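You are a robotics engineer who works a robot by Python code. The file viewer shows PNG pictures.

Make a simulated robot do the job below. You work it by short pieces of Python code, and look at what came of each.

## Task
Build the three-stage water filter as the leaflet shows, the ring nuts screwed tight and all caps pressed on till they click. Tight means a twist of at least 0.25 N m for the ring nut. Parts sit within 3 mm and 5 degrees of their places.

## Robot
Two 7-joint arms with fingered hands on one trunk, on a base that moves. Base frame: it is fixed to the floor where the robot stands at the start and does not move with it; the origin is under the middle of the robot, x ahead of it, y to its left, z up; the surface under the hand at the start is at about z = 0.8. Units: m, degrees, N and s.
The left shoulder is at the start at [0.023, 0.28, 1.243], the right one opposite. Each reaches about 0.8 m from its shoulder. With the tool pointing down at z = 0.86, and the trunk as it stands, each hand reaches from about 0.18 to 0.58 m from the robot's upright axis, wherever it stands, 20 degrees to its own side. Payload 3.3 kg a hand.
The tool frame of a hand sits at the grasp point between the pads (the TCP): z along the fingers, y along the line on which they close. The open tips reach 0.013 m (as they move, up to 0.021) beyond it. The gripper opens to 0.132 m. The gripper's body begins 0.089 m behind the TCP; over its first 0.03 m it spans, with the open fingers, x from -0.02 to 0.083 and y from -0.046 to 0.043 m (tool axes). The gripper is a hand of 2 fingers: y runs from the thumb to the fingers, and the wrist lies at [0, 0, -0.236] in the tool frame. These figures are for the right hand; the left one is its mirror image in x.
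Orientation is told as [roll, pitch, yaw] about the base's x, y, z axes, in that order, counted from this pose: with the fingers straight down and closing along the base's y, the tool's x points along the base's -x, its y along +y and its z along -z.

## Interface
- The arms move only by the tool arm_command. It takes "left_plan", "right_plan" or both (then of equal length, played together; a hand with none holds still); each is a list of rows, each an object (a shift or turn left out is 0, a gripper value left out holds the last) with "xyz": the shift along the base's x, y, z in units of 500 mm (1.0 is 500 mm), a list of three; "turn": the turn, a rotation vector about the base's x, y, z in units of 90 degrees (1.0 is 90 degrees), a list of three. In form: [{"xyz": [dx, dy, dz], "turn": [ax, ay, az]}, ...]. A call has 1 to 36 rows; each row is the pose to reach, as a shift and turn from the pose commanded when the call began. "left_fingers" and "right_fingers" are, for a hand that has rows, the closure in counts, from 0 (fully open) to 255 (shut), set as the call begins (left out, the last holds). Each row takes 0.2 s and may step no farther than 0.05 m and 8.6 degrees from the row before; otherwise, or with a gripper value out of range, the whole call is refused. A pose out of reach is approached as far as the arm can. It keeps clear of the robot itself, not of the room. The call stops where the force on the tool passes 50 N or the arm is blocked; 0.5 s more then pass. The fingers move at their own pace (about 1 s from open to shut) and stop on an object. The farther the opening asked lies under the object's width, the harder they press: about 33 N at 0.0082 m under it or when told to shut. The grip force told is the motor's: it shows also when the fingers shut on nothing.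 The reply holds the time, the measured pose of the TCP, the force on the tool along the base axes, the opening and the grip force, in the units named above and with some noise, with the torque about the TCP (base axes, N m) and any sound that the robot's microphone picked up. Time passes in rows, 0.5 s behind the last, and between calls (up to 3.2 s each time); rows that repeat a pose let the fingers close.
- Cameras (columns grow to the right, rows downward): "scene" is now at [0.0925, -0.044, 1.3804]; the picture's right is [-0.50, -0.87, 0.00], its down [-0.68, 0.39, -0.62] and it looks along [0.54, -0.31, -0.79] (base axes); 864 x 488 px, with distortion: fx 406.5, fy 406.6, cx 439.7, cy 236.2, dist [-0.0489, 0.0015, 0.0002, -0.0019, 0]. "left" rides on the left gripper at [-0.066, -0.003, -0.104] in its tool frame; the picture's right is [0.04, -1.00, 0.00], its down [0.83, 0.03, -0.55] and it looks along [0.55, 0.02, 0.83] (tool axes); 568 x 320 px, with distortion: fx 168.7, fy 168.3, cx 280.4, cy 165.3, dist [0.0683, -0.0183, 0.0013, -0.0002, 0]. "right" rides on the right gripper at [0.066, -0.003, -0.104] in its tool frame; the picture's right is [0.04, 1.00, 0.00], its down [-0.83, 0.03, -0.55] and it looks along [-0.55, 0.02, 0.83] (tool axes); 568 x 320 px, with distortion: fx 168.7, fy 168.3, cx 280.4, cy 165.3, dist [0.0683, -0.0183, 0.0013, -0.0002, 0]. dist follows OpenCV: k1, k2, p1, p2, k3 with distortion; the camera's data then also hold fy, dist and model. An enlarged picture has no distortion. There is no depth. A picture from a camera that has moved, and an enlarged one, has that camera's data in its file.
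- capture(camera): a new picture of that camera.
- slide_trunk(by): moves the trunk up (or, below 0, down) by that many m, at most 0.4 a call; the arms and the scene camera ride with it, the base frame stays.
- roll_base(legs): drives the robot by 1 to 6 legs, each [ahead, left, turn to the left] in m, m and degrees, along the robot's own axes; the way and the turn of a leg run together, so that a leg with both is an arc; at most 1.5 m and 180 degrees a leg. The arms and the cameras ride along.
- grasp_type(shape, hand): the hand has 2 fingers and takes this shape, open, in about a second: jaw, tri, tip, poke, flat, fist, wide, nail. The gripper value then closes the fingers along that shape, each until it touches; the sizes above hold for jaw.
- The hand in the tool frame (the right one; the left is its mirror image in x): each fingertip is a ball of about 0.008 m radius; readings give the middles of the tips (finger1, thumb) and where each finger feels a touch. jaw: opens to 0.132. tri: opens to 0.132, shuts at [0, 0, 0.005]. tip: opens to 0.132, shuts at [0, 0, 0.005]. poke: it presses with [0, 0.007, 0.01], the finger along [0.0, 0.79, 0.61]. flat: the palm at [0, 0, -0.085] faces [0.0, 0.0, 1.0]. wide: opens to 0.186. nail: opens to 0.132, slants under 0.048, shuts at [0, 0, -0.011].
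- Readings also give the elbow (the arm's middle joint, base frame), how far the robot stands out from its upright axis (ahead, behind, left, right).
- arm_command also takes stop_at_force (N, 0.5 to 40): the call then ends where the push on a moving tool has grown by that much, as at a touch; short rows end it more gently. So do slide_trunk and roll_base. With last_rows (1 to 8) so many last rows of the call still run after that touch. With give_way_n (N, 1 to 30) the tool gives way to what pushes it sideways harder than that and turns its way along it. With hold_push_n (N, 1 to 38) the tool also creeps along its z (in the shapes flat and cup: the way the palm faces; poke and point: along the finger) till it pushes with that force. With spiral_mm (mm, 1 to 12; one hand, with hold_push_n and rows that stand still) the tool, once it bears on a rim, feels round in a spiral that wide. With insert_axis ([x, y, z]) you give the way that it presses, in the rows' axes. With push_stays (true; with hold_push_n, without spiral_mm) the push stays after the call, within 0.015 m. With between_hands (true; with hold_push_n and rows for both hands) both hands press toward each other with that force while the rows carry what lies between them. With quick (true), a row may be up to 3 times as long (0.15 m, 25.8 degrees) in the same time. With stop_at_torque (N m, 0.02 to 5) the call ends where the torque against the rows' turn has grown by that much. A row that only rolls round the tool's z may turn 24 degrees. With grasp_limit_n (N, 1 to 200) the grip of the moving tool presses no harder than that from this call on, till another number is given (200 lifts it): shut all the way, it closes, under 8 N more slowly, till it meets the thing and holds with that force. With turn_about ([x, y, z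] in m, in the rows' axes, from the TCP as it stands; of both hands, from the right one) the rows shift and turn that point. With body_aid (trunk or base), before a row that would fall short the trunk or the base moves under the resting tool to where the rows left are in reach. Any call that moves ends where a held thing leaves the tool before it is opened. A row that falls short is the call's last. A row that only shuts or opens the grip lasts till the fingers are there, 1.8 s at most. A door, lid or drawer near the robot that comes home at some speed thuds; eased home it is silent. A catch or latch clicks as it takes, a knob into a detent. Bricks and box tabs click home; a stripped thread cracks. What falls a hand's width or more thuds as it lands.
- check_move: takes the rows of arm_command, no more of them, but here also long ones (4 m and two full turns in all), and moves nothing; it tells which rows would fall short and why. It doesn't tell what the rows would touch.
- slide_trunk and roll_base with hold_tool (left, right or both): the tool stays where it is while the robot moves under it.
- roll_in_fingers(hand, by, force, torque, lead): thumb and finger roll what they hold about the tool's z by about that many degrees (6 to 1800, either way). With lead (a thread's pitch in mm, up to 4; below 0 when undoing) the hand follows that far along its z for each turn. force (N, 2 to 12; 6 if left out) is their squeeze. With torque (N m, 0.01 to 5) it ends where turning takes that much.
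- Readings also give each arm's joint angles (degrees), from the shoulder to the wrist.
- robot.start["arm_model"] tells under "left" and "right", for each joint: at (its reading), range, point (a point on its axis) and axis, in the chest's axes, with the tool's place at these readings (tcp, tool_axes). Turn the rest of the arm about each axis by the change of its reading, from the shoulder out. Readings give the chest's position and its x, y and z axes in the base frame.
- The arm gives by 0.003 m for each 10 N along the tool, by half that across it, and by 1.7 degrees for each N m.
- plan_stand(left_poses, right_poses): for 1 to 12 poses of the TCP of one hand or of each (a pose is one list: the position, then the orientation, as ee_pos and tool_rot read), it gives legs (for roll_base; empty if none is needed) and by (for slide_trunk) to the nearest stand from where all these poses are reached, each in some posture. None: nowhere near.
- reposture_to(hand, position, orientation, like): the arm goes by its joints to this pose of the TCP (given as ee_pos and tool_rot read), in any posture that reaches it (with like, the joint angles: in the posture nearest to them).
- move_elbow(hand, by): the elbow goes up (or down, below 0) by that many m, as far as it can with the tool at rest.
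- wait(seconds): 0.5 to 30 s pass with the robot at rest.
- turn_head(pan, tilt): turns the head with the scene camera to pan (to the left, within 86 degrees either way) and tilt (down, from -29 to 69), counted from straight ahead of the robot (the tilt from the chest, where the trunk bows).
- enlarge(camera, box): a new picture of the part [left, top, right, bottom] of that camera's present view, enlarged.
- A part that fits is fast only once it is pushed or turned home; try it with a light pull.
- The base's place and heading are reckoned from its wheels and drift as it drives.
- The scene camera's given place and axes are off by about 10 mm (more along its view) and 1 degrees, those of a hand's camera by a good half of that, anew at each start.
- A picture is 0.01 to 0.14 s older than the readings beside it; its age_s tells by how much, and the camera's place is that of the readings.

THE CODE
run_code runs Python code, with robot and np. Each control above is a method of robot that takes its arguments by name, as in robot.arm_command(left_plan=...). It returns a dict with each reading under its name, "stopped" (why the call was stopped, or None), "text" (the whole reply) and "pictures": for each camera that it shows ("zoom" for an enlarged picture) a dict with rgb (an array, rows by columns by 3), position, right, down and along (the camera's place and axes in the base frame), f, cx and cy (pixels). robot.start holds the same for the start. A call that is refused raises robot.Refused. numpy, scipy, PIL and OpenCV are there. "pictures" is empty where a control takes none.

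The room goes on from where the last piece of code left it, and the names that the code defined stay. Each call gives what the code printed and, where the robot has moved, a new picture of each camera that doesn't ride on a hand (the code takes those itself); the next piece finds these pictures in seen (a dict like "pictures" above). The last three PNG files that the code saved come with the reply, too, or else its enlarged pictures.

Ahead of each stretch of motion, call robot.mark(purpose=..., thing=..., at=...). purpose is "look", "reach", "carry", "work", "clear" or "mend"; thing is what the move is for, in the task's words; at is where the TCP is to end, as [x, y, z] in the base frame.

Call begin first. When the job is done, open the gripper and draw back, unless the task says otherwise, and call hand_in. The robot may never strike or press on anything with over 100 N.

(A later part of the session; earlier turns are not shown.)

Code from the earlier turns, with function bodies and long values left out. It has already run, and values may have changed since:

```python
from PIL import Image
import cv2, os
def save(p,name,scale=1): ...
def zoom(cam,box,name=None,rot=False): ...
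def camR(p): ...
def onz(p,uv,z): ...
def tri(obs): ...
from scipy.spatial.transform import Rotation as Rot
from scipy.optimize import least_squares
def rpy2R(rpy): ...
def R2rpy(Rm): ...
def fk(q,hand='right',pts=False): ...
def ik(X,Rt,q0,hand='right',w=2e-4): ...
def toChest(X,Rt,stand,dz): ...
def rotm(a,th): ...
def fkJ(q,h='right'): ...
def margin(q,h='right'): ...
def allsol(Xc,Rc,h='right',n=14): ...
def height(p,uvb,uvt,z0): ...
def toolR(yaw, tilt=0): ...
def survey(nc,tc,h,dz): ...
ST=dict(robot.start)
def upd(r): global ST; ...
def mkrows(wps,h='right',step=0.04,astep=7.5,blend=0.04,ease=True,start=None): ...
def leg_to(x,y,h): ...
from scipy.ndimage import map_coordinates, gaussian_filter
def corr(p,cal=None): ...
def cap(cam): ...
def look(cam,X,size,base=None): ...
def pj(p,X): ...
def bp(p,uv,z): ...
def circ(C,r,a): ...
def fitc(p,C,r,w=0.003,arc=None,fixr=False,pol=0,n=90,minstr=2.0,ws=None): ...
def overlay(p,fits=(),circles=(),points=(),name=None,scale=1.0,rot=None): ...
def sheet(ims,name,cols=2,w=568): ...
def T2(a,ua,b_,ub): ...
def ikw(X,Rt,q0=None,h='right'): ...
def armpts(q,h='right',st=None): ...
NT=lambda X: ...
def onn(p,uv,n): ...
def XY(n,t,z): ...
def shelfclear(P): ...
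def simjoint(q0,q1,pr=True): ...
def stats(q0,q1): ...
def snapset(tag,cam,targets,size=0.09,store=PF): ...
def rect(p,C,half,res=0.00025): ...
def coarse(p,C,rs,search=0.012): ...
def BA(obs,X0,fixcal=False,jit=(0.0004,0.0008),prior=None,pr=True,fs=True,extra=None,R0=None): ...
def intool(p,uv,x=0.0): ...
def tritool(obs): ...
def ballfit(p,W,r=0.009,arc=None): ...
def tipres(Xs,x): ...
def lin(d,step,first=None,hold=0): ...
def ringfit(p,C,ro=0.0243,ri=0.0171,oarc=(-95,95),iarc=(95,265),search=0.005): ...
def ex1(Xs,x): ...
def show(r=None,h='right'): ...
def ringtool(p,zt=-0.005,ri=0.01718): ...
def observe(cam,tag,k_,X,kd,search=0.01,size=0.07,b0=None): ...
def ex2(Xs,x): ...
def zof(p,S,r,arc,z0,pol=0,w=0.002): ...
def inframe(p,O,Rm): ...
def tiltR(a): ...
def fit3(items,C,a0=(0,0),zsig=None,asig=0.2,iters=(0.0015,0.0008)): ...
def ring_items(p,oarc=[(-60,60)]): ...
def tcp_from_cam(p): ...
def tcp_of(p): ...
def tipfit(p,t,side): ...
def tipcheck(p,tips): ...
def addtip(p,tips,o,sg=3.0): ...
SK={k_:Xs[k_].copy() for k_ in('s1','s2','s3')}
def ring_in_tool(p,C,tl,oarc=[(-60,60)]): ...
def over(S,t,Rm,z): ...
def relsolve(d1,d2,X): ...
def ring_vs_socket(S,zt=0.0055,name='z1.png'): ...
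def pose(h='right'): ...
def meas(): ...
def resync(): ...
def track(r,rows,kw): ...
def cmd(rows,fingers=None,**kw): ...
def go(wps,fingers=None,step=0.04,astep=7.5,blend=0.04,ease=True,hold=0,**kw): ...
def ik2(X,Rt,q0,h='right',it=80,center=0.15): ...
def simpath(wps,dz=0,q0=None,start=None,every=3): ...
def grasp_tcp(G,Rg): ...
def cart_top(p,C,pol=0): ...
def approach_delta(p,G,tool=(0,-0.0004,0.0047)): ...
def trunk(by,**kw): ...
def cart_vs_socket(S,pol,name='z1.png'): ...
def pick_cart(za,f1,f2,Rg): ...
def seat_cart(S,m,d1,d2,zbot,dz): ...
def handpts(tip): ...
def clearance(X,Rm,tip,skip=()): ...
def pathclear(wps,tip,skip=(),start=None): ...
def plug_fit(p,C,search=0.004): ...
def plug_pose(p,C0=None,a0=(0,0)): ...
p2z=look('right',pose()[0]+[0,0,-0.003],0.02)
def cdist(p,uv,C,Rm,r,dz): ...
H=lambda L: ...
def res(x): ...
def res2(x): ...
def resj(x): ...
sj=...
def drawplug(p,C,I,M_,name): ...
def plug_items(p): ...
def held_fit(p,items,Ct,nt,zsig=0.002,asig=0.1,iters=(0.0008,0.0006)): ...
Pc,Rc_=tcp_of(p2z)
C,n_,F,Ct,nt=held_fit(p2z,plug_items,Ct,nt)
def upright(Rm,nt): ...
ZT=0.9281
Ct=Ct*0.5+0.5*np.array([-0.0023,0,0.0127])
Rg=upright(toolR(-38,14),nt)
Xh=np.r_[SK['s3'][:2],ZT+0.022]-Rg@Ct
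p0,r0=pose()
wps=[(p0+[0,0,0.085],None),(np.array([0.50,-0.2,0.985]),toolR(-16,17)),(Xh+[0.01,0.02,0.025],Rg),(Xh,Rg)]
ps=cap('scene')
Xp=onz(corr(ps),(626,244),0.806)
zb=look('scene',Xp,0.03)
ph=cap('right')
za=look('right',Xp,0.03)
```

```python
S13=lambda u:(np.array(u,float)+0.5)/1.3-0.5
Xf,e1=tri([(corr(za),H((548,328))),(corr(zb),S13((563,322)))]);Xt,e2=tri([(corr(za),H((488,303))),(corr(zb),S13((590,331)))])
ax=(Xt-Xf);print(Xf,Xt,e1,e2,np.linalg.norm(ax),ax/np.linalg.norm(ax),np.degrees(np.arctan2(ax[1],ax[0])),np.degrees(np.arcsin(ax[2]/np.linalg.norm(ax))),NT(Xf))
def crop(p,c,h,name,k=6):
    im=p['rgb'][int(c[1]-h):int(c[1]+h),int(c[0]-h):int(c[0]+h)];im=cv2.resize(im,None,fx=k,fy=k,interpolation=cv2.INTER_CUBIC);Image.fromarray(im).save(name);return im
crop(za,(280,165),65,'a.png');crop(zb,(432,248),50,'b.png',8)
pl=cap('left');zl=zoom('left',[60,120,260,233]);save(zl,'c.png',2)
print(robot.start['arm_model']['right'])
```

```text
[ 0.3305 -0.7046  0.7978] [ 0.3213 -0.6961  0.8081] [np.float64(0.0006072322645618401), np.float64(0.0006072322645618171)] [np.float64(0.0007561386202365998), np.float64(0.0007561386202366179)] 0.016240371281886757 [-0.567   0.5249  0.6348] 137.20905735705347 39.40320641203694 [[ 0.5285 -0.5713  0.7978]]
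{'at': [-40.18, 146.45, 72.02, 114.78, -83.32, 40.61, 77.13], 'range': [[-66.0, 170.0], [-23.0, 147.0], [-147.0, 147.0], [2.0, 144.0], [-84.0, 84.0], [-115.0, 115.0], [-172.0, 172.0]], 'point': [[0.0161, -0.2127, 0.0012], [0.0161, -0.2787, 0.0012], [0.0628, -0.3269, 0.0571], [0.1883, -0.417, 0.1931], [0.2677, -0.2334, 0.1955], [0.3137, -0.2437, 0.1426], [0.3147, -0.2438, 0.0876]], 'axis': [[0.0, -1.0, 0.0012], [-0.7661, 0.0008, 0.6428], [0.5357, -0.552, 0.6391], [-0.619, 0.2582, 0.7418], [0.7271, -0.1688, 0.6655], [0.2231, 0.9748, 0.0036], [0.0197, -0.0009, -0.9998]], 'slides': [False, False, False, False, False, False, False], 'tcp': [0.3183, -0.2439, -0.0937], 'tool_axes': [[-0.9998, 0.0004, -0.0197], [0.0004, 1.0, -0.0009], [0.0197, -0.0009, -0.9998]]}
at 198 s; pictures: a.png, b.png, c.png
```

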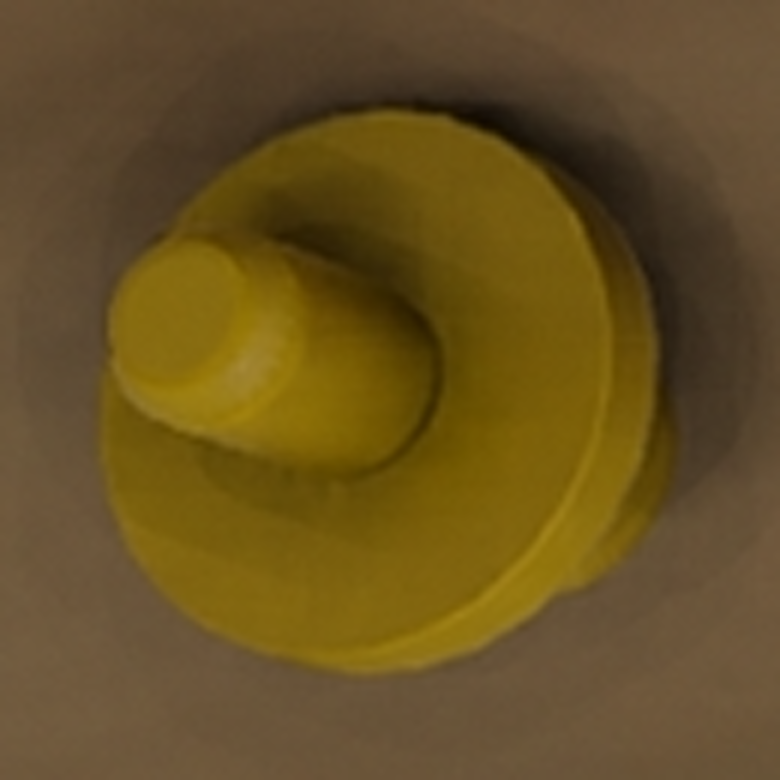

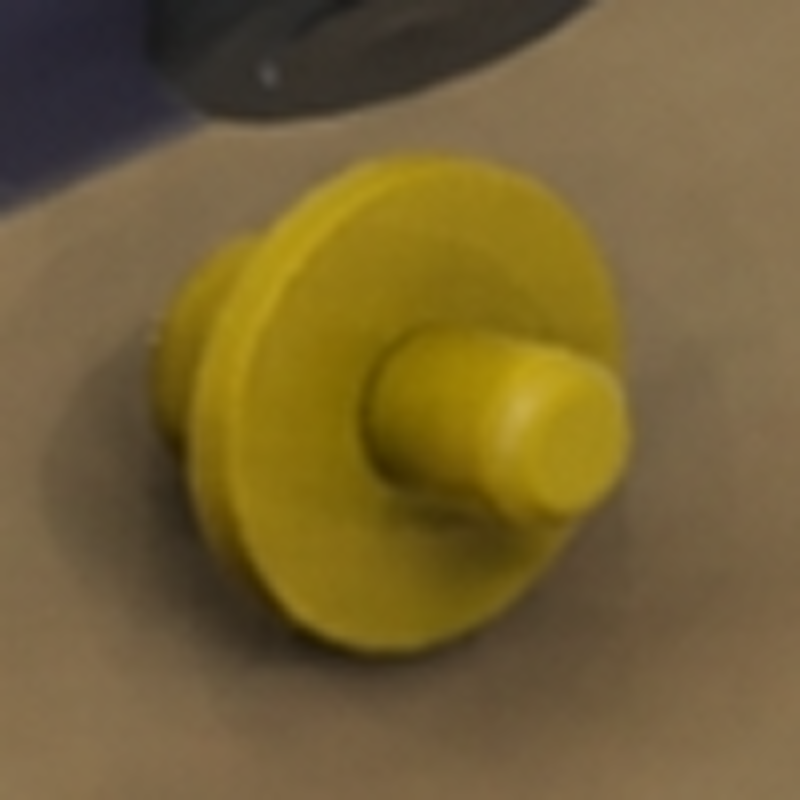

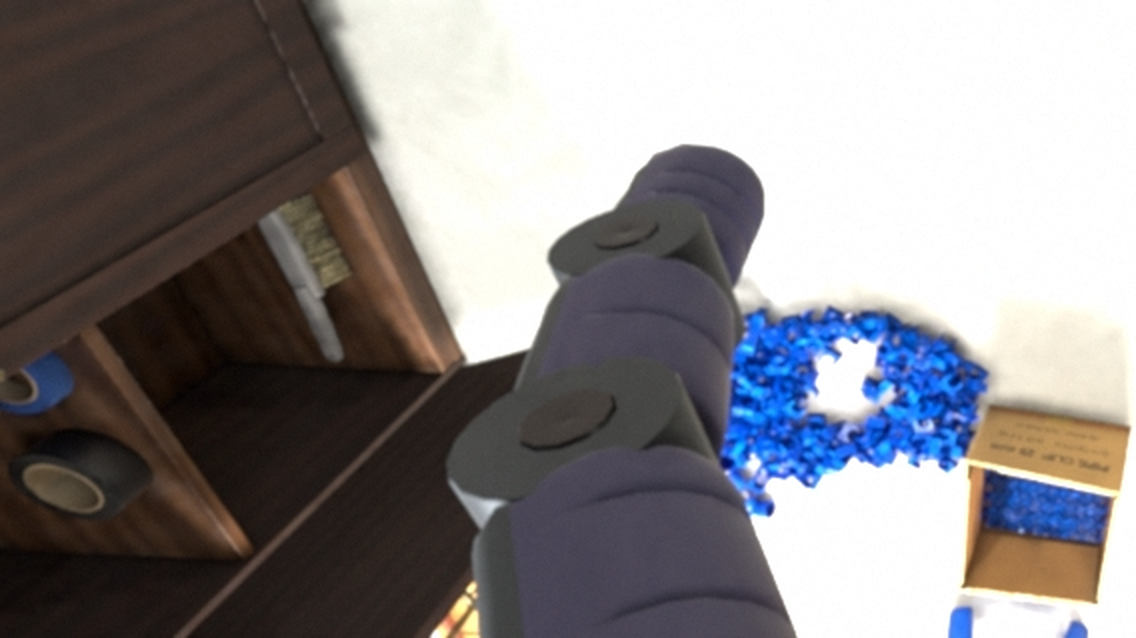

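```python
Ka=lambda L:(np.array(L,float)+0.5)/6-0.5+[215,100]
Kb=lambda L:(np.array(L,float)+0.5)/8-0.5+[382,198]
EA=dict(f=Ka([(100,430),(180,225),(260,150),(390,108),(490,130),(570,200),(610,320),(595,440),(540,540),(450,625),(340,657),(230,635),(150,565),(110,490)]),k=Ka([(620,225),(658,350),(645,470),(480,645),(380,673)]),s=Ka([(400,295),(440,370),(420,435),(350,478)]),t=Ka([(185,237),(235,265),(238,330),(190,380),(140,385),(112,340),(130,270)]))
EB=dict(f=Kb([(240,420),(275,290),(360,190),(450,158),(540,180),(605,260),(622,335),(500,595),(400,650),(310,620),(255,530)]),k=Kb([(190,480),(205,360),(265,240),(330,180),(220,570)]),s=Kb([(365,430),(385,360),(440,328),(385,480)]),t=Kb([(540,460),(555,400),(600,380),(628,420),(610,485),(565,512)]))
def axR(az,el):
    return Rot.from_euler('z',az).as_matrix()@Rot.from_euler('y',np.pi/2-el).as_matrix()
def r3(x):
    Rm=axR(x[6],x[7]);o=[]
    for p,E,C in((za,EA,x[:3]),(zb,EB,x[3:6])):
        o+=[cdist(p,E['f'],C,Rm,0.013,0),cdist(p,E['k'],C,Rm,0.013,-x[8]),cdist(p,E['s'],C,Rm,x[9],0),cdist(p,E['t'],C,Rm,x[10],x[11])]
    return np.r_[np.concatenate(o)*1e3,(x[5]-x[2])*30]
s3_=least_squares(r3,[0.329,-0.69,0.812,0.329,-0.69,0.812,np.radians(137),np.radians(35),0.003,0.0049,0.0034,0.014],x_scale=[1e-3]*6+[0.03]*2+[1e-3]*4)
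x=s3_.x;print(x[:3],x[3:6],np.degrees(x[6:8]),x[8:],np.std(s3_.fun))
pc=corr(ps)
for nm,uv in dict(edge1=(520,418),edge2=(600,357),edge3=(660,314),corner=(735,262),wall=(680,222),plateF=(622,297),plateB=(589,255),leaflet=(597,226),cloth=(615,205)).items(): print(nm,NT(onz(pc,uv,0.801)))
ze=zoom('scene',[520,170,760,305],'a.png')
```

```text
[ 0.3278 -0.689   0.8137] [ 0.328  -0.6899  0.8115] [157.4063  33.2377] [0.0029 0.0044 0.0033 0.0101] 0.19602226242085494
edge1 [[ 0.3402 -0.0858  0.801 ]]
edge2 [[ 0.3487 -0.294   0.801 ]]
edge3 [[ 0.3501 -0.4775  0.801 ]]
corner [[ 0.3469 -0.7542  0.801 ]]
wall [[ 0.5051 -0.7504  0.801 ]]
plateF [[ 0.4246 -0.4398  0.801 ]]
plateB [[ 0.5506 -0.4633  0.801 ]]
leaflet [[ 0.6095 -0.5506  0.801 ]]
cloth [[ 0.6398 -0.6503  0.801 ]]
at 198 s; pictures: a.png
```

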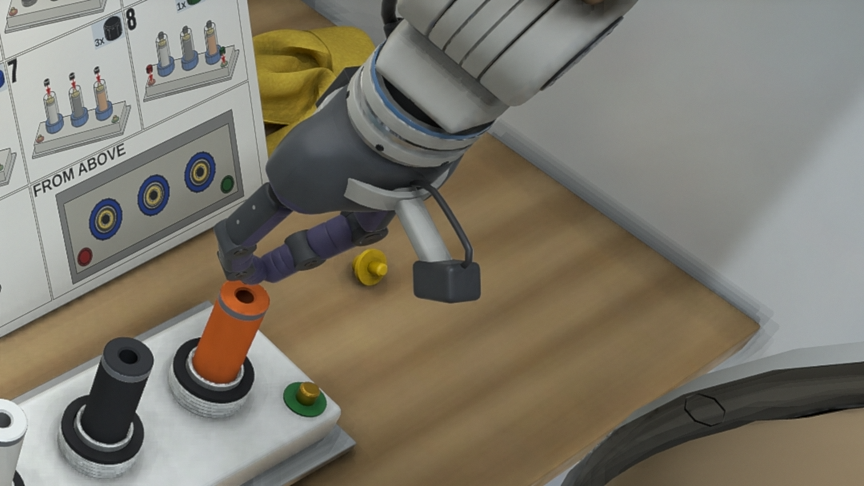

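```python
print(robot.start['stands out'])
for nm,uv in dict(leg=(606,378),a=(520,450),b=(560,420),c=(640,355),box=(478,455),box2=(440,482)).items(): print(nm,NT(onz(pc,uv,0.0)),NT(onz(pc,uv,0.25)))
ze=zoom('scene',[380,290,730,488],'a.png')
save(robot.start['pictures']['scene'],'b.png',1.2)
```

```text
[0.374, 0.28, 0.333, 0.487]
leg [[ 0.4193 -0.729   0.    ]] [[ 0.3856 -0.5865  0.25  ]]
a [[ 0.3915 -0.2755  0.    ]] [[ 0.3623 -0.206   0.25  ]]
b [[ 0.3948 -0.4652  0.    ]] [[ 0.3651 -0.3651  0.25  ]]
c [[ 0.4138 -0.9216  0.    ]] [[ 0.381  -0.7481  0.25  ]]
box [[ 0.4558 -0.1401  0.    ]] [[ 0.4163 -0.0923  0.25  ]]
box2 [[0.4526 0.0169 0.    ]] [[0.4136 0.0394 0.25  ]]
at 198 s; pictures: a.png, b.png
```

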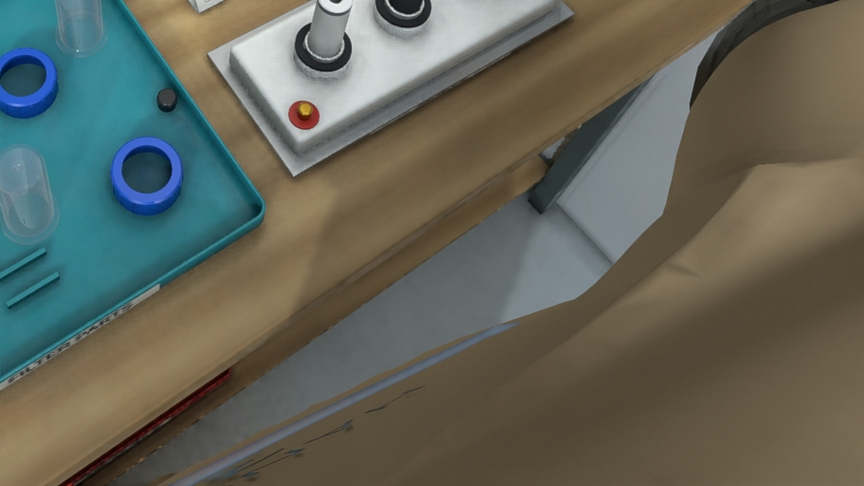

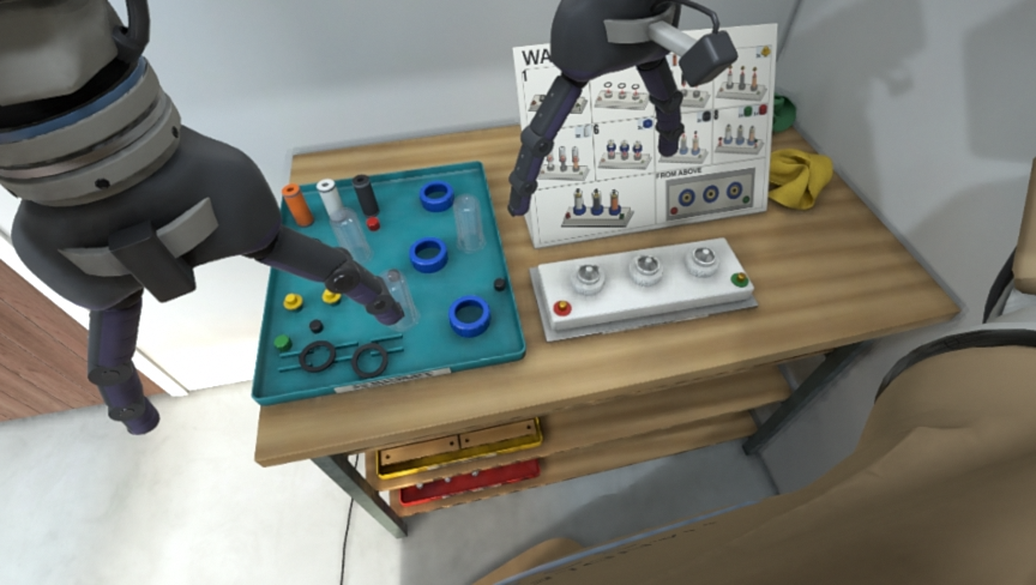

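```python
az,el=x[6],x[7];SD=axR(az,el)[:,2];GF=x[:3]*0.5+x[3:6]*0.5-SD*0.00145;print(GF,SD)
tv=np.array([0.303,0.953,0]);nv=np.array([0.953,-0.303,0])
rng=np.random.default_rng(0);LIM=np.array(robot.start['arm_model']['right']['range'])
def best_ik(X,Rm,n=14,q0=None):
    out=[]
    for i in range(n):
        q_=np.array(ST['right_joint angles'] if q0 is None else q0)+(rng.normal(0,35,7) if i else 0);q_=np.clip(q_,LIM[:,0]+3,LIM[:,1]-3)
        q,e,ea,mg=ikw(X,Rm,q_)
        out.append((round(e+ea/500,4)>0.0005,-mg,e,ea,q.astype(int).tolist()))
    out.sort();return out[0][1:]
for sh in(0.25,0.32):
  for dz in(-0.15,-0.25):
    for b in(-20,-30,-38):
        Rg=toolR(np.degrees(az)-180,b);X=grasp_tcp(GF,Rg)+sh*tv-[0,0,dz]
        r_=best_ik(X,Rg,8);print(sh,dz,b,r_)
```

```text
[ 0.3291 -0.6899  0.8118] [-0.7722  0.3213  0.5481]
0.25 -0.15 -20 (-14, np.float64(0.0), np.float64(0.0), [48, 35, 26, 20, -61, -101, -59])
0.25 -0.15 -30 (0, np.float64(0.2275), np.float64(38.1), [85, 29, -147, 27, -33, 86, 37])
0.25 -0.15 -38 (-8, np.float64(0.0261), np.float64(2.5), [56, 30, 4, 10, 0, -104, -109])
0.25 -0.25 -20 (0, np.float64(0.0052), np.float64(0.8), [94, 37, -147, 35, -82, 48, 1])
0.25 -0.25 -30 (-1, np.float64(0.0), np.float64(0.0), [69, 38, 18, 3, -53, -113, -63])
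0.25 -0.25 -38 (0, np.float64(0.3326), np.float64(55.3), [118, 23, -147, 64, -63, 83, 5])
0.32 -0.15 -20 (-13, np.float64(0.0), np.float64(0.0), [83, 36, -132, 44, -70, 35, 21])
0.32 -0.15 -30 (0, np.float64(0.1559), np.float64(24.5), [83, 22, -147, 33, -50, 75, 33])
0.32 -0.15 -38 (-7, np.float64(0.014), np.float64(73.7), [56, 22, 1, 11, 11, -108, 172])
0.32 -0.25 -20 (-6, np.float64(0.0), np.float64(0.0), [103, 42, -138, 62, -78, 36, 24])
0.32 -0.25 -30 (0, np.float64(0.0419), np.float64(12.0), [-66, 147, -6, 62, -19, 70, 60])
0.32 -0.25 -38 (0, np.float64(0.0921), np.float64(18.0), [-66, 147, -14, 51, 9, 84, 81])
at 198 s; pictures: none, as the robot has not moved
```

```python
YP=np.degrees(az)-180
for sh,dz in[(0.22,-0.10),(0.25,-0.10),(0.28,-0.10),(0.25,-0.125),(0.28,-0.125),(0.3,-0.1)]:
    q=np.array(ST['right_joint angles']);o=[]
    for b in(10,0,-12,10,30,48):
        Rg=toolR(YP,b);X=grasp_tcp(GF,Rg)+sh*tv-[0,0,dz];q,e,ea,mg=ikw(X,Rg,q)
        if b in(-12,48): o.append((b,q.astype(int).tolist(),float(e),mg))
    Rg=toolR(YP,-12);X=grasp_tcp(GF,Rg)+sh*tv-[0,0,dz];p0,r0=pose()
    t=robot.check_move(right_plan=[{'xyz':((X-p0)/0.5).tolist(),'turn':(Rot.from_matrix(Rg@r0.T).as_rotvec(degrees=True)/90).tolist()}])['text']
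    print(sh,dz,o,t[:100])
```

```text
0.22 -0.1 [(-12, [70, 39, -138, 24, -53, 45, 15], 0.0, 8), (48, [15, 77, -90, 87, 32, -16, 2], 0.0, 51)] every row is in reach
right fingertips at the last pose, as now bent (base frame): [[0.398, -0.474, 
0.25 -0.1 [(-12, [72, 42, -125, 35, -61, 30, 12], 0.0, 22), (48, [16, 76, -90, 92, 33, -22, 0], 0.0, 50)] every row is in reach
right fingertips at the last pose, as now bent (base frame): [[0.407, -0.445, 
0.28 -0.1 [(-12, [74, 45, -120, 45, -62, 22, 18], 0.0, 22), (48, [16, 74, -90, 97, 35, -27, -4], 0.0, 47)] every row is in reach
right fingertips at the last pose, as now bent (base frame): [[0.416, -0.416, 
0.25 -0.125 [(-12, [77, 46, -123, 43, -64, 26, 13], 0.0, 19), (48, [19, 81, -92, 98, 32, -23, -1], 0.0, 45)] every row is in reach
right fingertips at the last pose, as now bent (base frame): [[0.407, -0.445, 
0.28 -0.125 [(-12, [79, 48, -121, 52, -64, 21, 20], 0.0, 19), (48, [19, 79, -92, 103, 34, -29, -4], 0.0, 41)] every row is in reach
right fingertips at the last pose, as now bent (base frame): [[0.416, -0.416, 
0.3 -0.1 [(-12, [75, 45, -119, 51, -62, 19, 22], 0.0, 22), (48, [17, 73, -90, 99, 36, -30, -7], 0.0, 44)] every row is in reach
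right fingertips at the last pose, as now bent (base frame): [[0.422, -0.397,
at 198 s; pictures: scene
```

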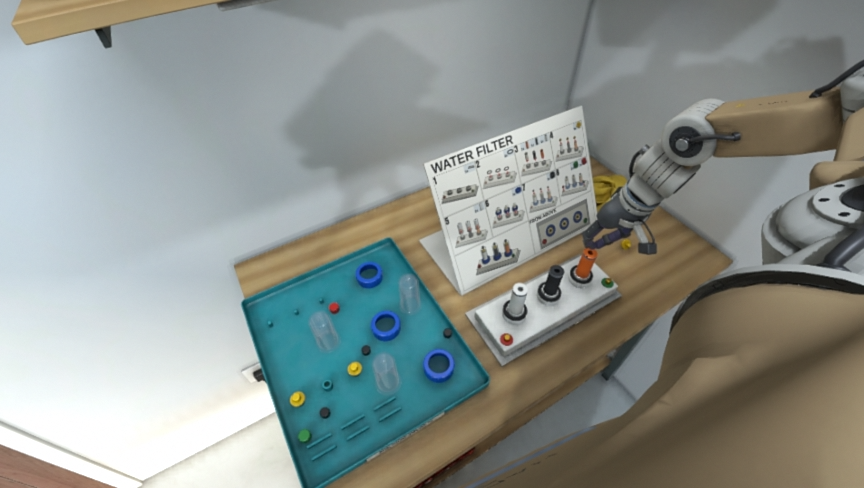

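```python
robot.mark(purpose='mend',thing='fallen yellow plug',at=GF.tolist())
r=upd(robot.roll_base(legs=[[-0.0347,-0.2476,0]]));show(r);print(r['robot x, y, heading'],r['stands out']);resync()
if r['stopped']: raise RuntimeError(r['text'])
ph=cap('right');save(ph,'h.png',2)
print(NT(pose()[0]),NT(np.array(ST['right_elbow'])))
```

```text
t 200.1  | ee_pos=[0.2728, -0.7335, 0.9606] tool_rot=[3.5, -13.9, -38.8] wrist_force=[0.4, -0.1, 0.1] wrist_torque=[0.01, 0.02, 0.0] finger_gap=0.0 finger_force=8.3 fingertips=[[0.0001, 0.005, 0.0044], [0.0004, -0.0059, 0.0033]] joint angles=[58.4, 87.8, -93.8, 90.2, -40.6, -5.1, 28.7]
[0.102, -0.0874, -10.7] [0.33, 0.312, 0.586, 0.652]
[[ 0.4827 -0.6168  0.9606]] [[ 0.2401 -0.612   1.3738]]
at 200 s; pictures: scene, h.png
```

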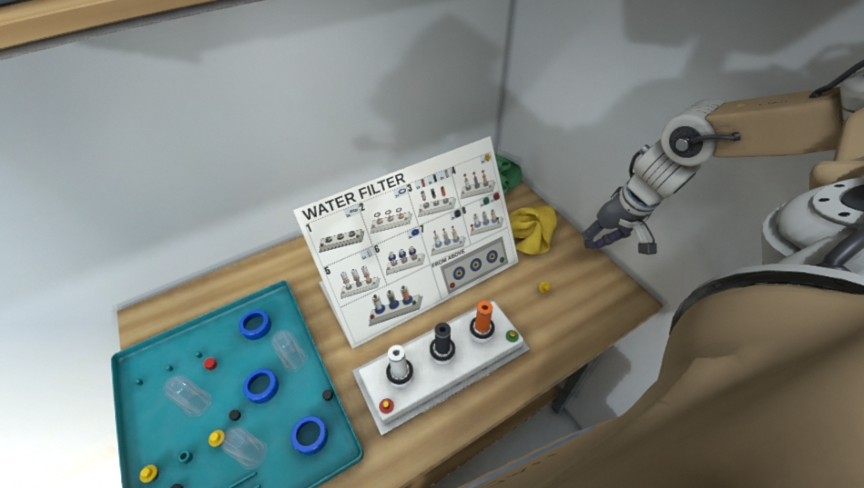

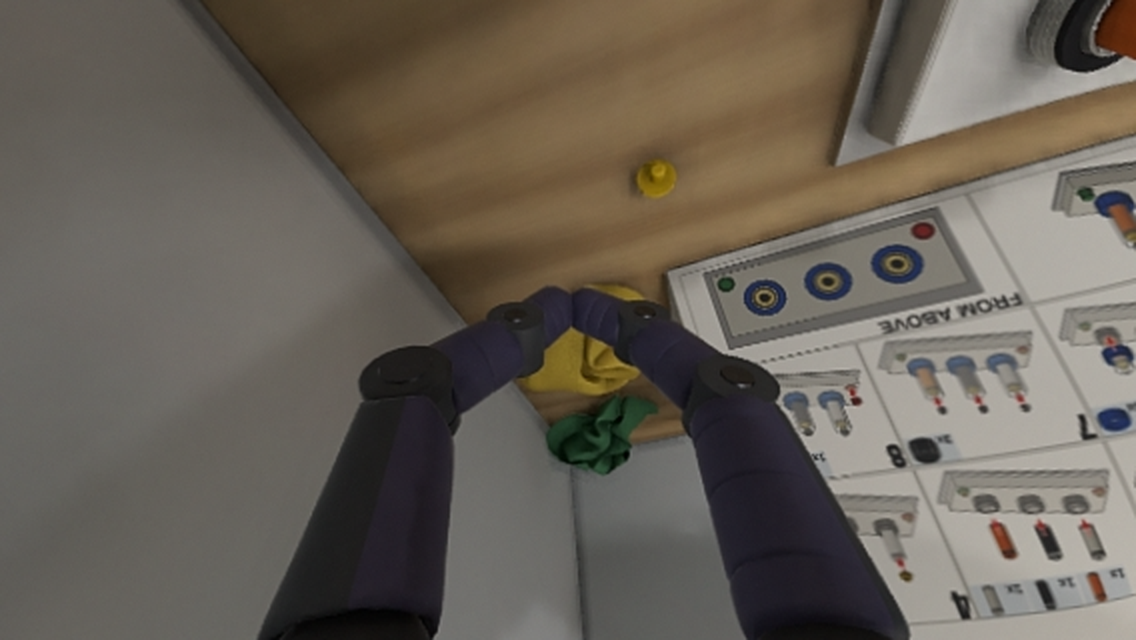

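```python
MOD={}
MOD['plug']=dict(c=[(13,0),(13,-2.9),(6.9,0),(6.9,8.8),(6.0,10.1),(4.6,-2.9),(3.3,-13)],s=[(13,-2.9,0),(6.9,0,8.8),(6.0,8.8,10.1),(4.6,-11.7,-2.9),(3.3,-13,-11.7)])
def frame(n):
    n=np.array(n,float)/np.linalg.norm(n);a=np.cross([0,1,0] if abs(n[1])<0.9 else [1,0,0],n);a/=np.linalg.norm(a);return np.c_[a,np.cross(n,a),n]
def finger_caps(p):
    Pc,Rc_=tcp_of(cap('right')) if p['cam']!='right' else tcp_of(p);out=[]
    for t in ST['right_fingertips']:
        t=np.array(t);s=np.sign(t[1]);k=np.array([0,s*(0.036+0.62*abs(t[1])),-0.028]);out.append((Pc+Rc_@t,Pc+Rc_@k,0.0098));out.append((Pc+Rc_@k,Pc+Rc_@[0,s*0.035,-0.09],0.013))
    out.append((Pc+Rc_@[0,0,-0.115],Pc+Rc_@[0,0,-0.24],0.045))
    return out
def vispts(p,md,C,Rm,caps,n=64,extra=()):
    pc=corr(p);o=Rm.T@(pc['position']-C)*1e3;L=[];T=[];I=[]
    for i,(r,z) in enumerate(md['c']):
        th=np.linspace(0,2*np.pi,max(20,int(n*r/13)),endpoint=False);L.append(np.c_[r*np.cos(th),r*np.sin(th),z+0*th]);T.append(np.c_[-np.sin(th),np.cos(th),0*th]);I+=[i]*len(th)
    L=np.vstack(L);T=np.vstack(T);I=np.array(I);D=o-L;D/=np.linalg.norm(D,axis=1)[:,None];s=np.r_[np.arange(0.3,30,0.3),np.arange(30,110,1.)]
    Q=L[:,None]+D[:,None]*s[None,:,None];rr=np.hypot(Q[...,0],Q[...,1]);ok=np.ones(len(L),bool)
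    for so in md['s']:
        r,z0,z1=so[:3];ri=so[3] if len(so)>3 else -1
        ok&=~((rr<r-0.02)&(rr>ri+0.02)&(Q[...,2]>z0+0.01)&(Q[...,2]<z1-0.01)).any(1)
    s=np.arange(0,0.09 if p['cam']=='right' else 0.3,0.002);Wd=(L@Rm.T*1e-3+C)[:,None]+(D@Rm.T)[:,None]*s[None,:,None]
    for a,b,r in list(caps)+list(extra):
        u=np.clip((Wd-a)@(b-a)/((b-a)@(b-a)),0,1);ok&=~(np.linalg.norm(Wd-a-u[...,None]*(b-a),axis=2)<r).any(1)
    return L[ok]*1e-3,T[ok],I[ok]
def mtrack(p,md,C,n,search=0.004,sigC=(0.01,0.01,0.01),sigA=10,W=(0.001,0.0007,0.0005,0.0004),name=None,caps=None,extra=(),pr=True,minstr=1.5):
    pc=corr(p);C=np.array(C,float);C0=C.copy();Rm=frame(n);n0=Rm[:,2].copy();caps=finger_caps(p) if caps is None else caps
    img=gaussian_filter(p['rgb'].astype(float),(0.8,0.8,0));Hh,Ww=img.shape[:2];ppm=pc['f']/np.dot(C-pc['position'],pc['along'])
    def geo(L,T):
        X=L@Rm.T+C;u=pj(pc,X);t=pj(pc,X+T@Rm.T*1e-4)-u;t/=np.linalg.norm(t,axis=1)[:,None];return u,t,np.c_[t[:,1],-t[:,0]]
    if search:
        L,T,I=vispts(p,md,C,Rm,caps,extra=extra);u,t,nn=geo(L,T);ns=int(search*ppm);g=gaussian_filter(img,(1.5,1.5,0));gy,gx=np.gradient(g,axis=(0,1));pad=((ns+2,ns+2),(ns+2,ns+2),(0,0));gx=np.pad(gx,pad);gy=np.pad(gy,pad);sc=np.zeros((2*ns+1,)*2)
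        for (a,b),m in zip(np.round(u).astype(int),nn):
            if 0<=a<Ww and 0<=b<Hh: sc+=np.minimum(np.linalg.norm(gx[b+2:b+2*ns+3,a+2:a+2*ns+3]*m[0]+gy[b+2:b+2*ns+3,a+2:a+2*ns+3]*m[1],axis=2),3)
        i,j=np.unravel_index(np.argmax(sc),sc.shape);u0=pj(pc,C)[0]+[j-ns,i-ns]
        o=pc['position'];v=camR(pc).T@[(u0[0]-pc['cx'])/pc['f'],(u0[1]-pc['cy'])/pc['f'],1];v/=np.linalg.norm(v);Wt=1/np.array(sigC)**2
        C=o+v*((Wt*v)@(C0-o))/((Wt*v)@v)
    for w in W:
        L,T,I=vispts(p,md,C,Rm,caps,extra=extra);u,t,nn=geo(L,T);lp=max(w*ppm,1.5);s=np.arange(-lp-1,lp+1.01,0.25)
        Q=u[:,None]+s[None,:,None]*nn[:,None];ins=(Q[...,0].min(1)>1)&(Q[...,1].min(1)>1)&(Q[...,0].max(1)<Ww-2)&(Q[...,1].max(1)<Hh-2)
        pr_=np.mean([[map_coordinates(img[...,k],[Q[...,1]+o*t[:,1:2],Q[...,0]+o*t[:,0:1]],order=1,mode='nearest') for k in range(3)] for o in(-1.5,0,1.5)],0)
        m=np.linalg.norm(pr_[...,4:]-pr_[...,:-4],axis=0);s2=s[2:-2];E=[];K=[]
        for j in np.where(ins)[0]:
            mm=m[j];pk=np.where((mm[1:-1]>=mm[:-2])&(mm[1:-1]>mm[2:])&(mm[1:-1]>minstr))[0]+1
            if not len(pk): continue
            i=pk[np.argmax(mm[pk]*np.exp(-(s2[pk]/lp)**2))];k=np.arange(max(0,i-4),min(len(mm),i+5));wt=np.clip(mm[k]-0.6*mm[i],0,None)
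            E.append(u[j]+nn[j]*(s2[k]@wt)/wt.sum());K.append(j)
        E=np.array(E);K=np.array(K);R0=Rm.copy()
        def rs(x):
            R_=R0@tiltR(x[3:]);return np.r_[((pj(pc,L[K]@R_.T+x[:3])-E)*nn[K]).sum(1)/0.6,(x[:3]-C0)/np.array(sigC)*3,(R_[:,2]-n0)/np.radians(sigA)*3]
        def loss(z):
            N=len(K);r_=np.vstack([z,np.ones_like(z),0*z]);r_[0,:N]=np.log1p(z[:N]);r_[1,:N]=1/(1+z[:N]);r_[2,:N]=-1/(1+z[:N])**2;return r_
        so=least_squares(rs,np.r_[C,0,0],loss=loss,x_scale=[1e-3]*3+[0.05]*2);C=so.x[:3];Rm=R0@tiltR(so.x[3:])
    e=np.abs(so.fun[:len(K)])*0.6;n=Rm[:,2]
    im=cv2.resize(p['rgb'],None,fx=2,fy=2,interpolation=cv2.INTER_CUBIC).copy()
    for q in pj(pc,L@Rm.T+C): cv2.circle(im,(int(q[0]*2+1),int(q[1]*2+1)),1,(255,0,255),-1)
    if name: Image.fromarray(im).save(name)
    if pr: print(p['cam'],'C',C.round(4),'axis',n.round(3),'az/el',np.degrees([np.arctan2(n[1],n[0]),np.arcsin(n[2])]).round(1),'inl',int((e<1).sum()),'/',len(L))
    return dict(C=C,n=n,im=im,p=p)
C0=GF-SD*0.00145
za=look('right',C0,0.02);f1=mtrack(za,MOD['plug'],C0,-SD,search=0.012,sigC=(0.02,0.02,0.002),name='a.png')
zb=look('scene',C0,0.02);f2=mtrack(zb,MOD['plug'],C0,-SD,search=0.012,sigC=(0.02,0.02,0.002),name='b.png',caps=[])
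```

```text
right C [ 0.3313 -0.689   0.8101] axis [ 0.753 -0.347 -0.56 ] az/el [-24.7 -34. ] inl 112 / 127
scene C [ 0.3312 -0.688   0.8101] axis [ 0.765 -0.337 -0.549] az/el [-23.8 -33.3] inl 122 / 142
at 200 s; pictures: a.png, b.png
```

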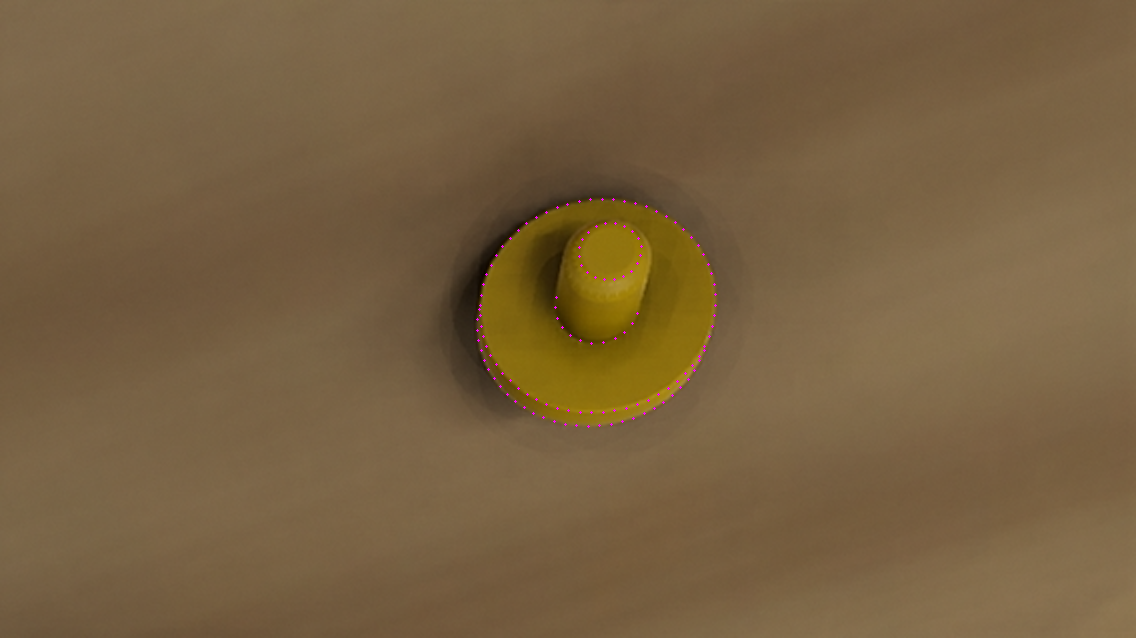

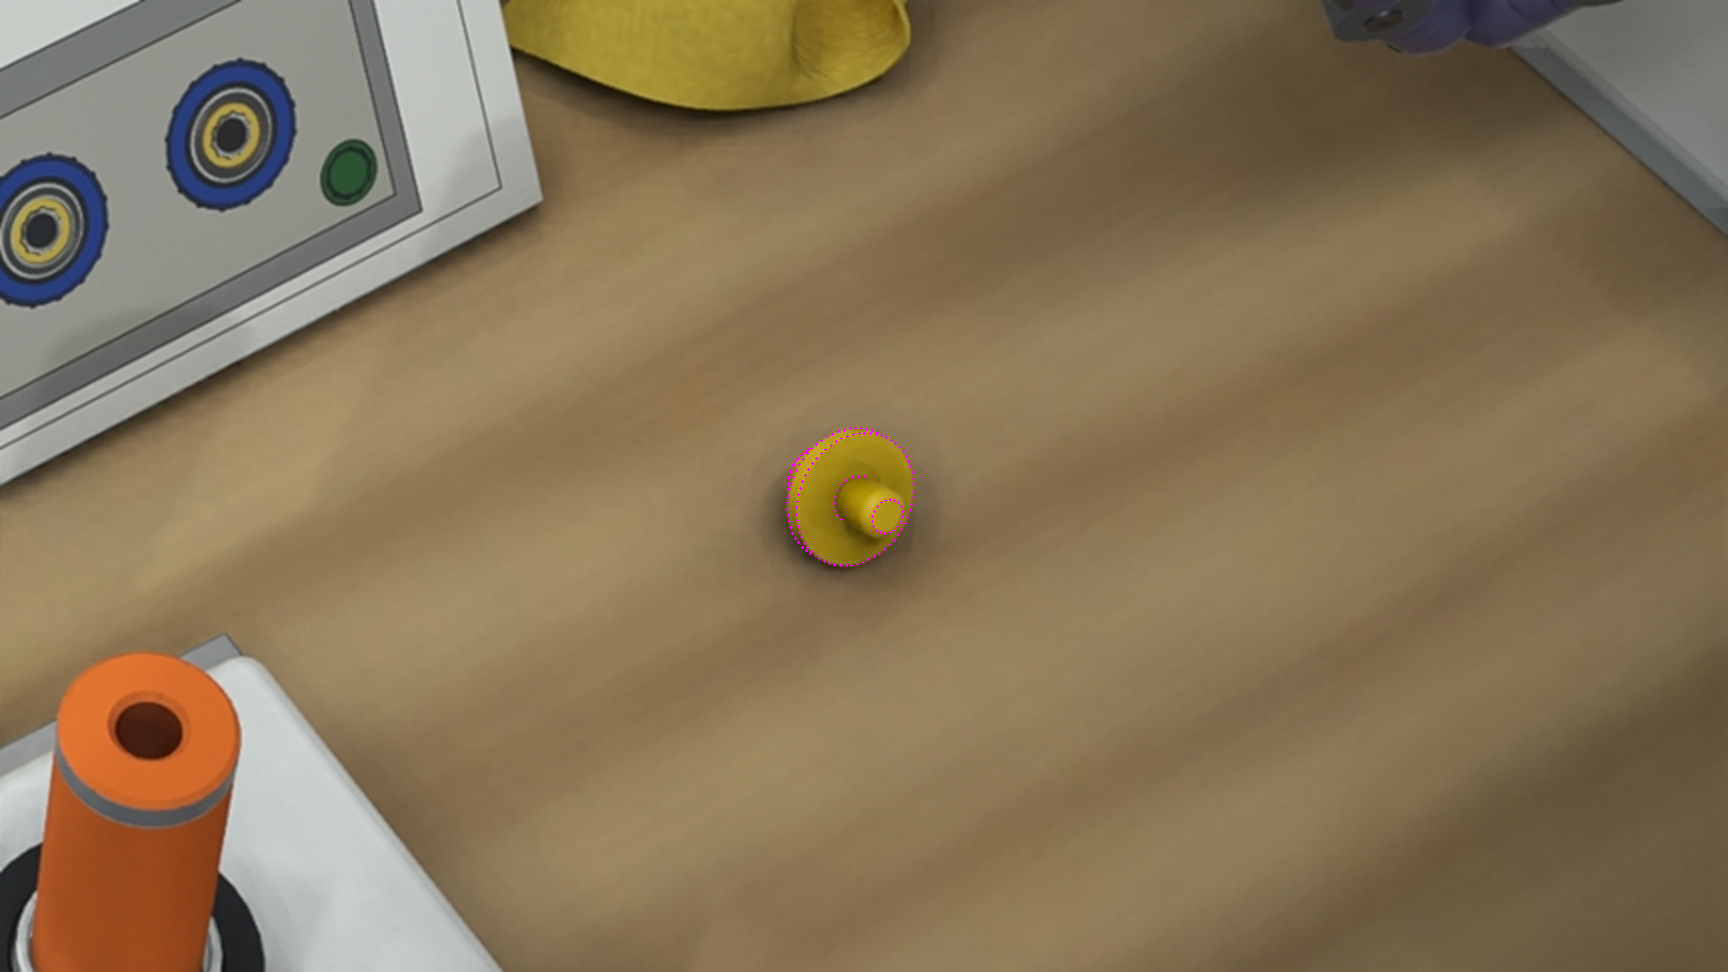

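```python
YP=-24.2;nP=(f1['n']+f2['n'])/2;CP=(f1['C']+f2['C'])/2+[0,0,0.0005];G=CP-nP*0.00145
Rg=toolR(YP,-12);Xg=grasp_tcp(G,Rg)
robot.mark(purpose='mend',thing='fallen yellow plug',at=Xg.tolist())
trunk(-0.10)
wps=[(Xg+[0,0,0.035],Rg),(Xg+[0,0,0.007],Rg)]
simpath(wps)
go(wps,fingers=174,grasp_limit_n=200,blend=0.02)
za=look('right',CP,0.025);f1=mtrack(za,MOD['plug'],CP,nP,search=0.004,sigC=(0.005,0.005,0.002),name='a.png')
print(approach_delta(za,f1['C']-f1['n']*0.00145)*1e3)
```

```text
t 201.9  | ee_pos=[0.2722, -0.7337, 0.8618] tool_rot=[3.5, -13.9, -38.8] wrist_force=[0.1, -0.1, -0.1] wrist_torque=[-0.01, 0.0, 0.01] finger_gap=0.0 finger_force=9.2 fingertips=[[0.0001, 0.005, 0.0044], [0.0004, -0.0059, 0.0033]] joint angles=[27.9, 87.5, -61.9, 90.0, -41.7, -5.9, 27.6]
0 [ 0.28  -0.728  0.861] [ 37  83 -65  85 -50  -5  24] 0.0 m 34 shelf 0.331
3 [ 0.323 -0.695  0.853] [  80   54 -120   53  -63   20   18] 0.0 m 21 shelf 0.272
5 [ 0.331 -0.688  0.823] [  73   40 -129   32  -60   35   15] 0.0 m 18 shelf 0.289
t 203.9  | ee_pos=[0.3323, -0.689, 0.8246] tool_rot=[0.1, 11.8, -24.3] wrist_force=[-0.6, -0.1, 0.2] wrist_torque=[-0.02, -0.02, 0.01] finger_gap=0.0418 finger_force=0.0 fingertips=[[0.0003, 0.0288, 0.0048], [0.0001, -0.029, 0.0053]] joint angles=[68.9, 37.6, -113.7, 18.9, -72.0, 27.6, 0.0]
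right C [ 0.3306 -0.6891  0.8103] axis [ 0.755 -0.338 -0.562] az/el [-24.2 -34.2] inl 110 / 128
[-2.312   0.4859 -6.5588]
at 204 s; pictures: scene, a.png
```

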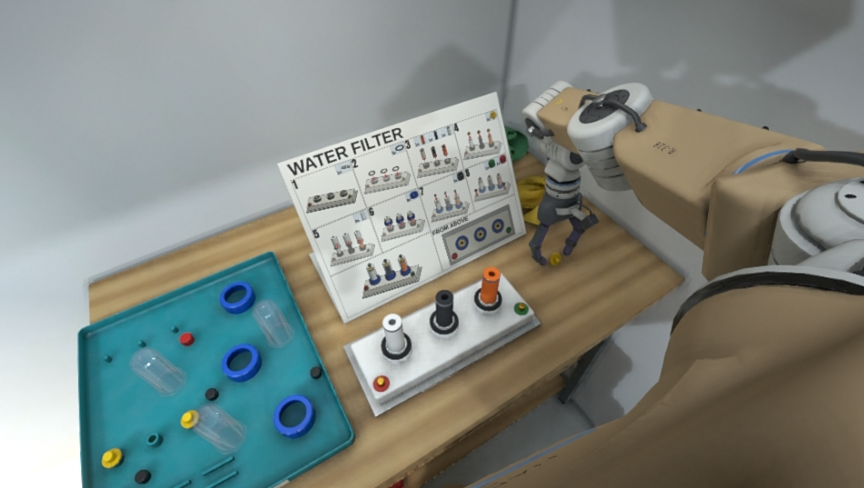

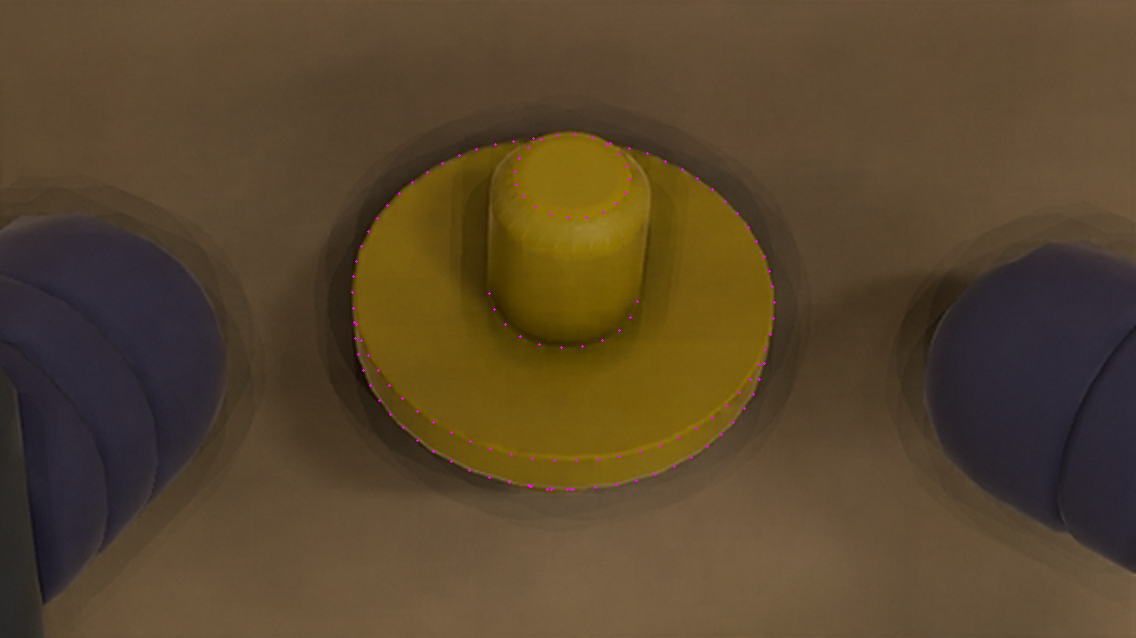

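```python
def balls(p,im,r=0.008):
    Pc,Rc_=tcp_of(p);pc=corr(p)
    for t in ST['right_fingertips']:
        X=Pc+Rc_@np.array(t);u=pj(pc,X)[0];rad=r*pc['f']/np.dot(X-pc['position'],pc['along'])
        cv2.circle(im,(int(u[0]*2+1),int(u[1]*2+1)),int(rad*2),(0,255,0),1);cv2.drawMarker(im,(int(u[0]*2+1),int(u[1]*2+1)),(0,255,0),cv2.MARKER_CROSS,12,1)
    return im
TB=(0,-0.0003,0.0051)
d=approach_delta(za,f1['C']-f1['n']*0.00145,TB)
cmd(lin(d,0.004),fingers=186)
za=look('right',f1['C'],0.028);f1=mtrack(za,MOD['plug'],f1['C'],f1['n'],search=0.003,sigC=(0.005,0.005,0.002))
Image.fromarray(balls(za,f1['im'])).save('a.png')
d=approach_delta(za,f1['C']-f1['n']*0.00145,TB);print(d*1e3,'axial',d@f1['n']*1e3)
```

```text
t 204.8  | ee_pos=[0.3296, -0.69, 0.8156] tool_rot=[0.0, 11.8, -24.3] wrist_force=[1.0, 0.4, -0.9] wrist_torque=[-0.03, 0.0, 0.01] finger_gap=0.0336 finger_force=0.1 fingertips=[[0.0002, 0.0249, 0.0049], [-0.0002, -0.0266, 0.0043]] joint angles=[67.9, 37.5, -114.4, 18.9, -70.6, 28.3, 0.7]
right C [ 0.3303 -0.6902  0.8118] axis [ 0.772 -0.322 -0.548] az/el [-22.6 -33.3] inl 95 / 124
[ 0.5005 -0.1143  0.8329] axial -0.03376863200754839
at 205 s; pictures: scene, a.png
```

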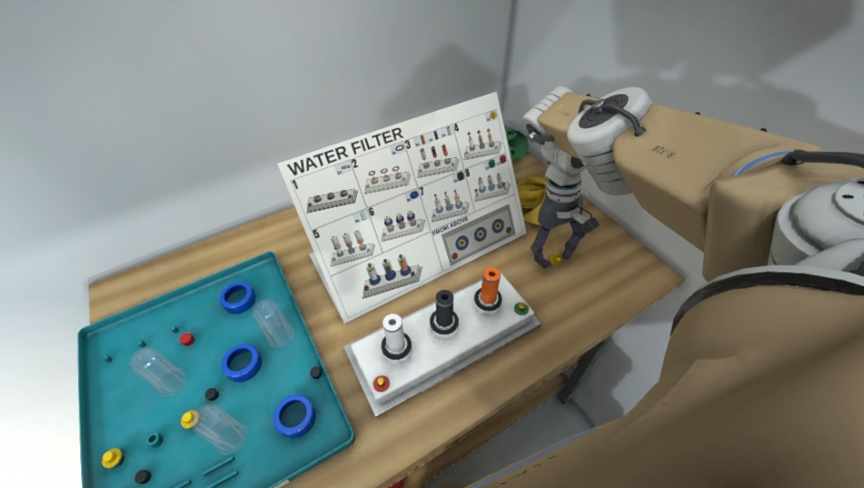

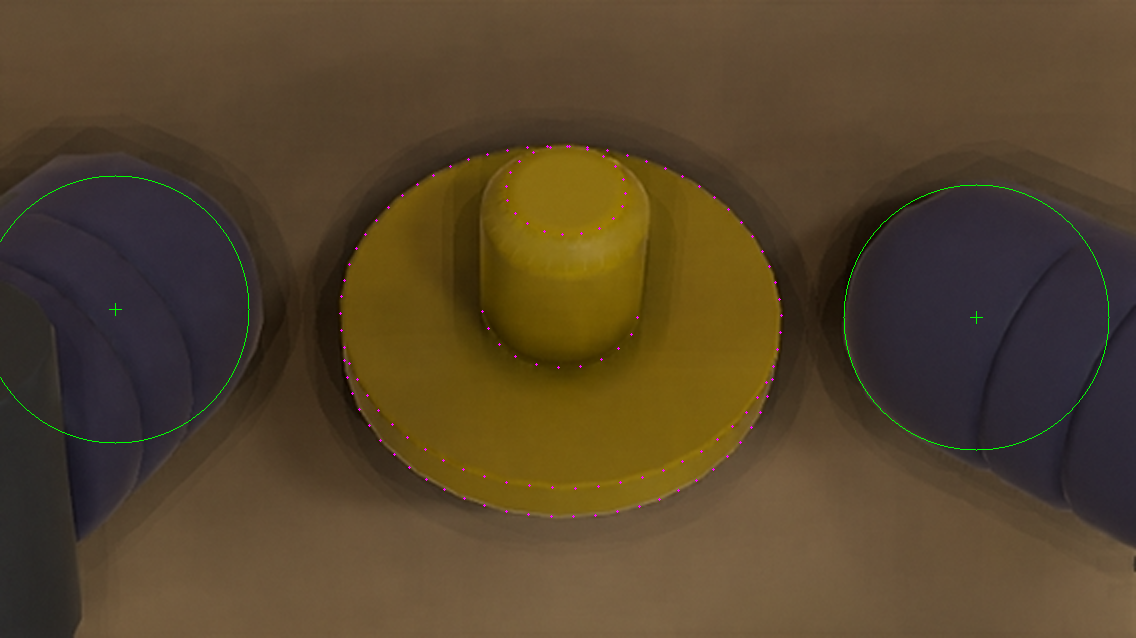

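```python
cmd([{'xyz':[0.0003/0.5,0,0.0005/0.5]}]+[{'xyz':[0.0003/0.5,0,0.0005/0.5]}]*3,fingers=255,grasp_limit_n=7)
za=look('right',f1['C'],0.028);f1=mtrack(za,MOD['plug'],f1['C'],f1['n'],search=0.003,sigC=(0.005,0.005,0.002))
Image.fromarray(balls(za,f1['im'])).save('a.png')
d=approach_delta(za,f1['C']-f1['n']*0.00145,TB);print(d*1e3,'axial',d@f1['n']*1e3)
```

```text
t 206.5  | ee_pos=[0.3301, -0.69, 0.8156] tool_rot=[0.0, 11.8, -24.3] wrist_force=[-0.1, 0.5, 0.3] mean force=[-0.09, -0.2, -0.08] wrist_torque=[0.01, -0.01, 0.03] finger_gap=0.0214 finger_force=7.0 fingertips=[[-0.0011, 0.0181, 0.0057], [0.0006, -0.0182, 0.0054]] touch=[[0.0002, 0.013, 0.0049], [-0.0002, -0.0126, 0.0051]] joint angles=[68.0, 37.4, -115.0, 19.0, -70.3, 28.8, 1.1]
right C [ 0.3306 -0.6901  0.8122] axis [ 0.759 -0.337 -0.558] az/el [-23.9 -33.9] inl 77 / 95
[0.2677 0.0179 1.2465] axial -0.49819586313743597
at 206 s; pictures: scene, a.png
```

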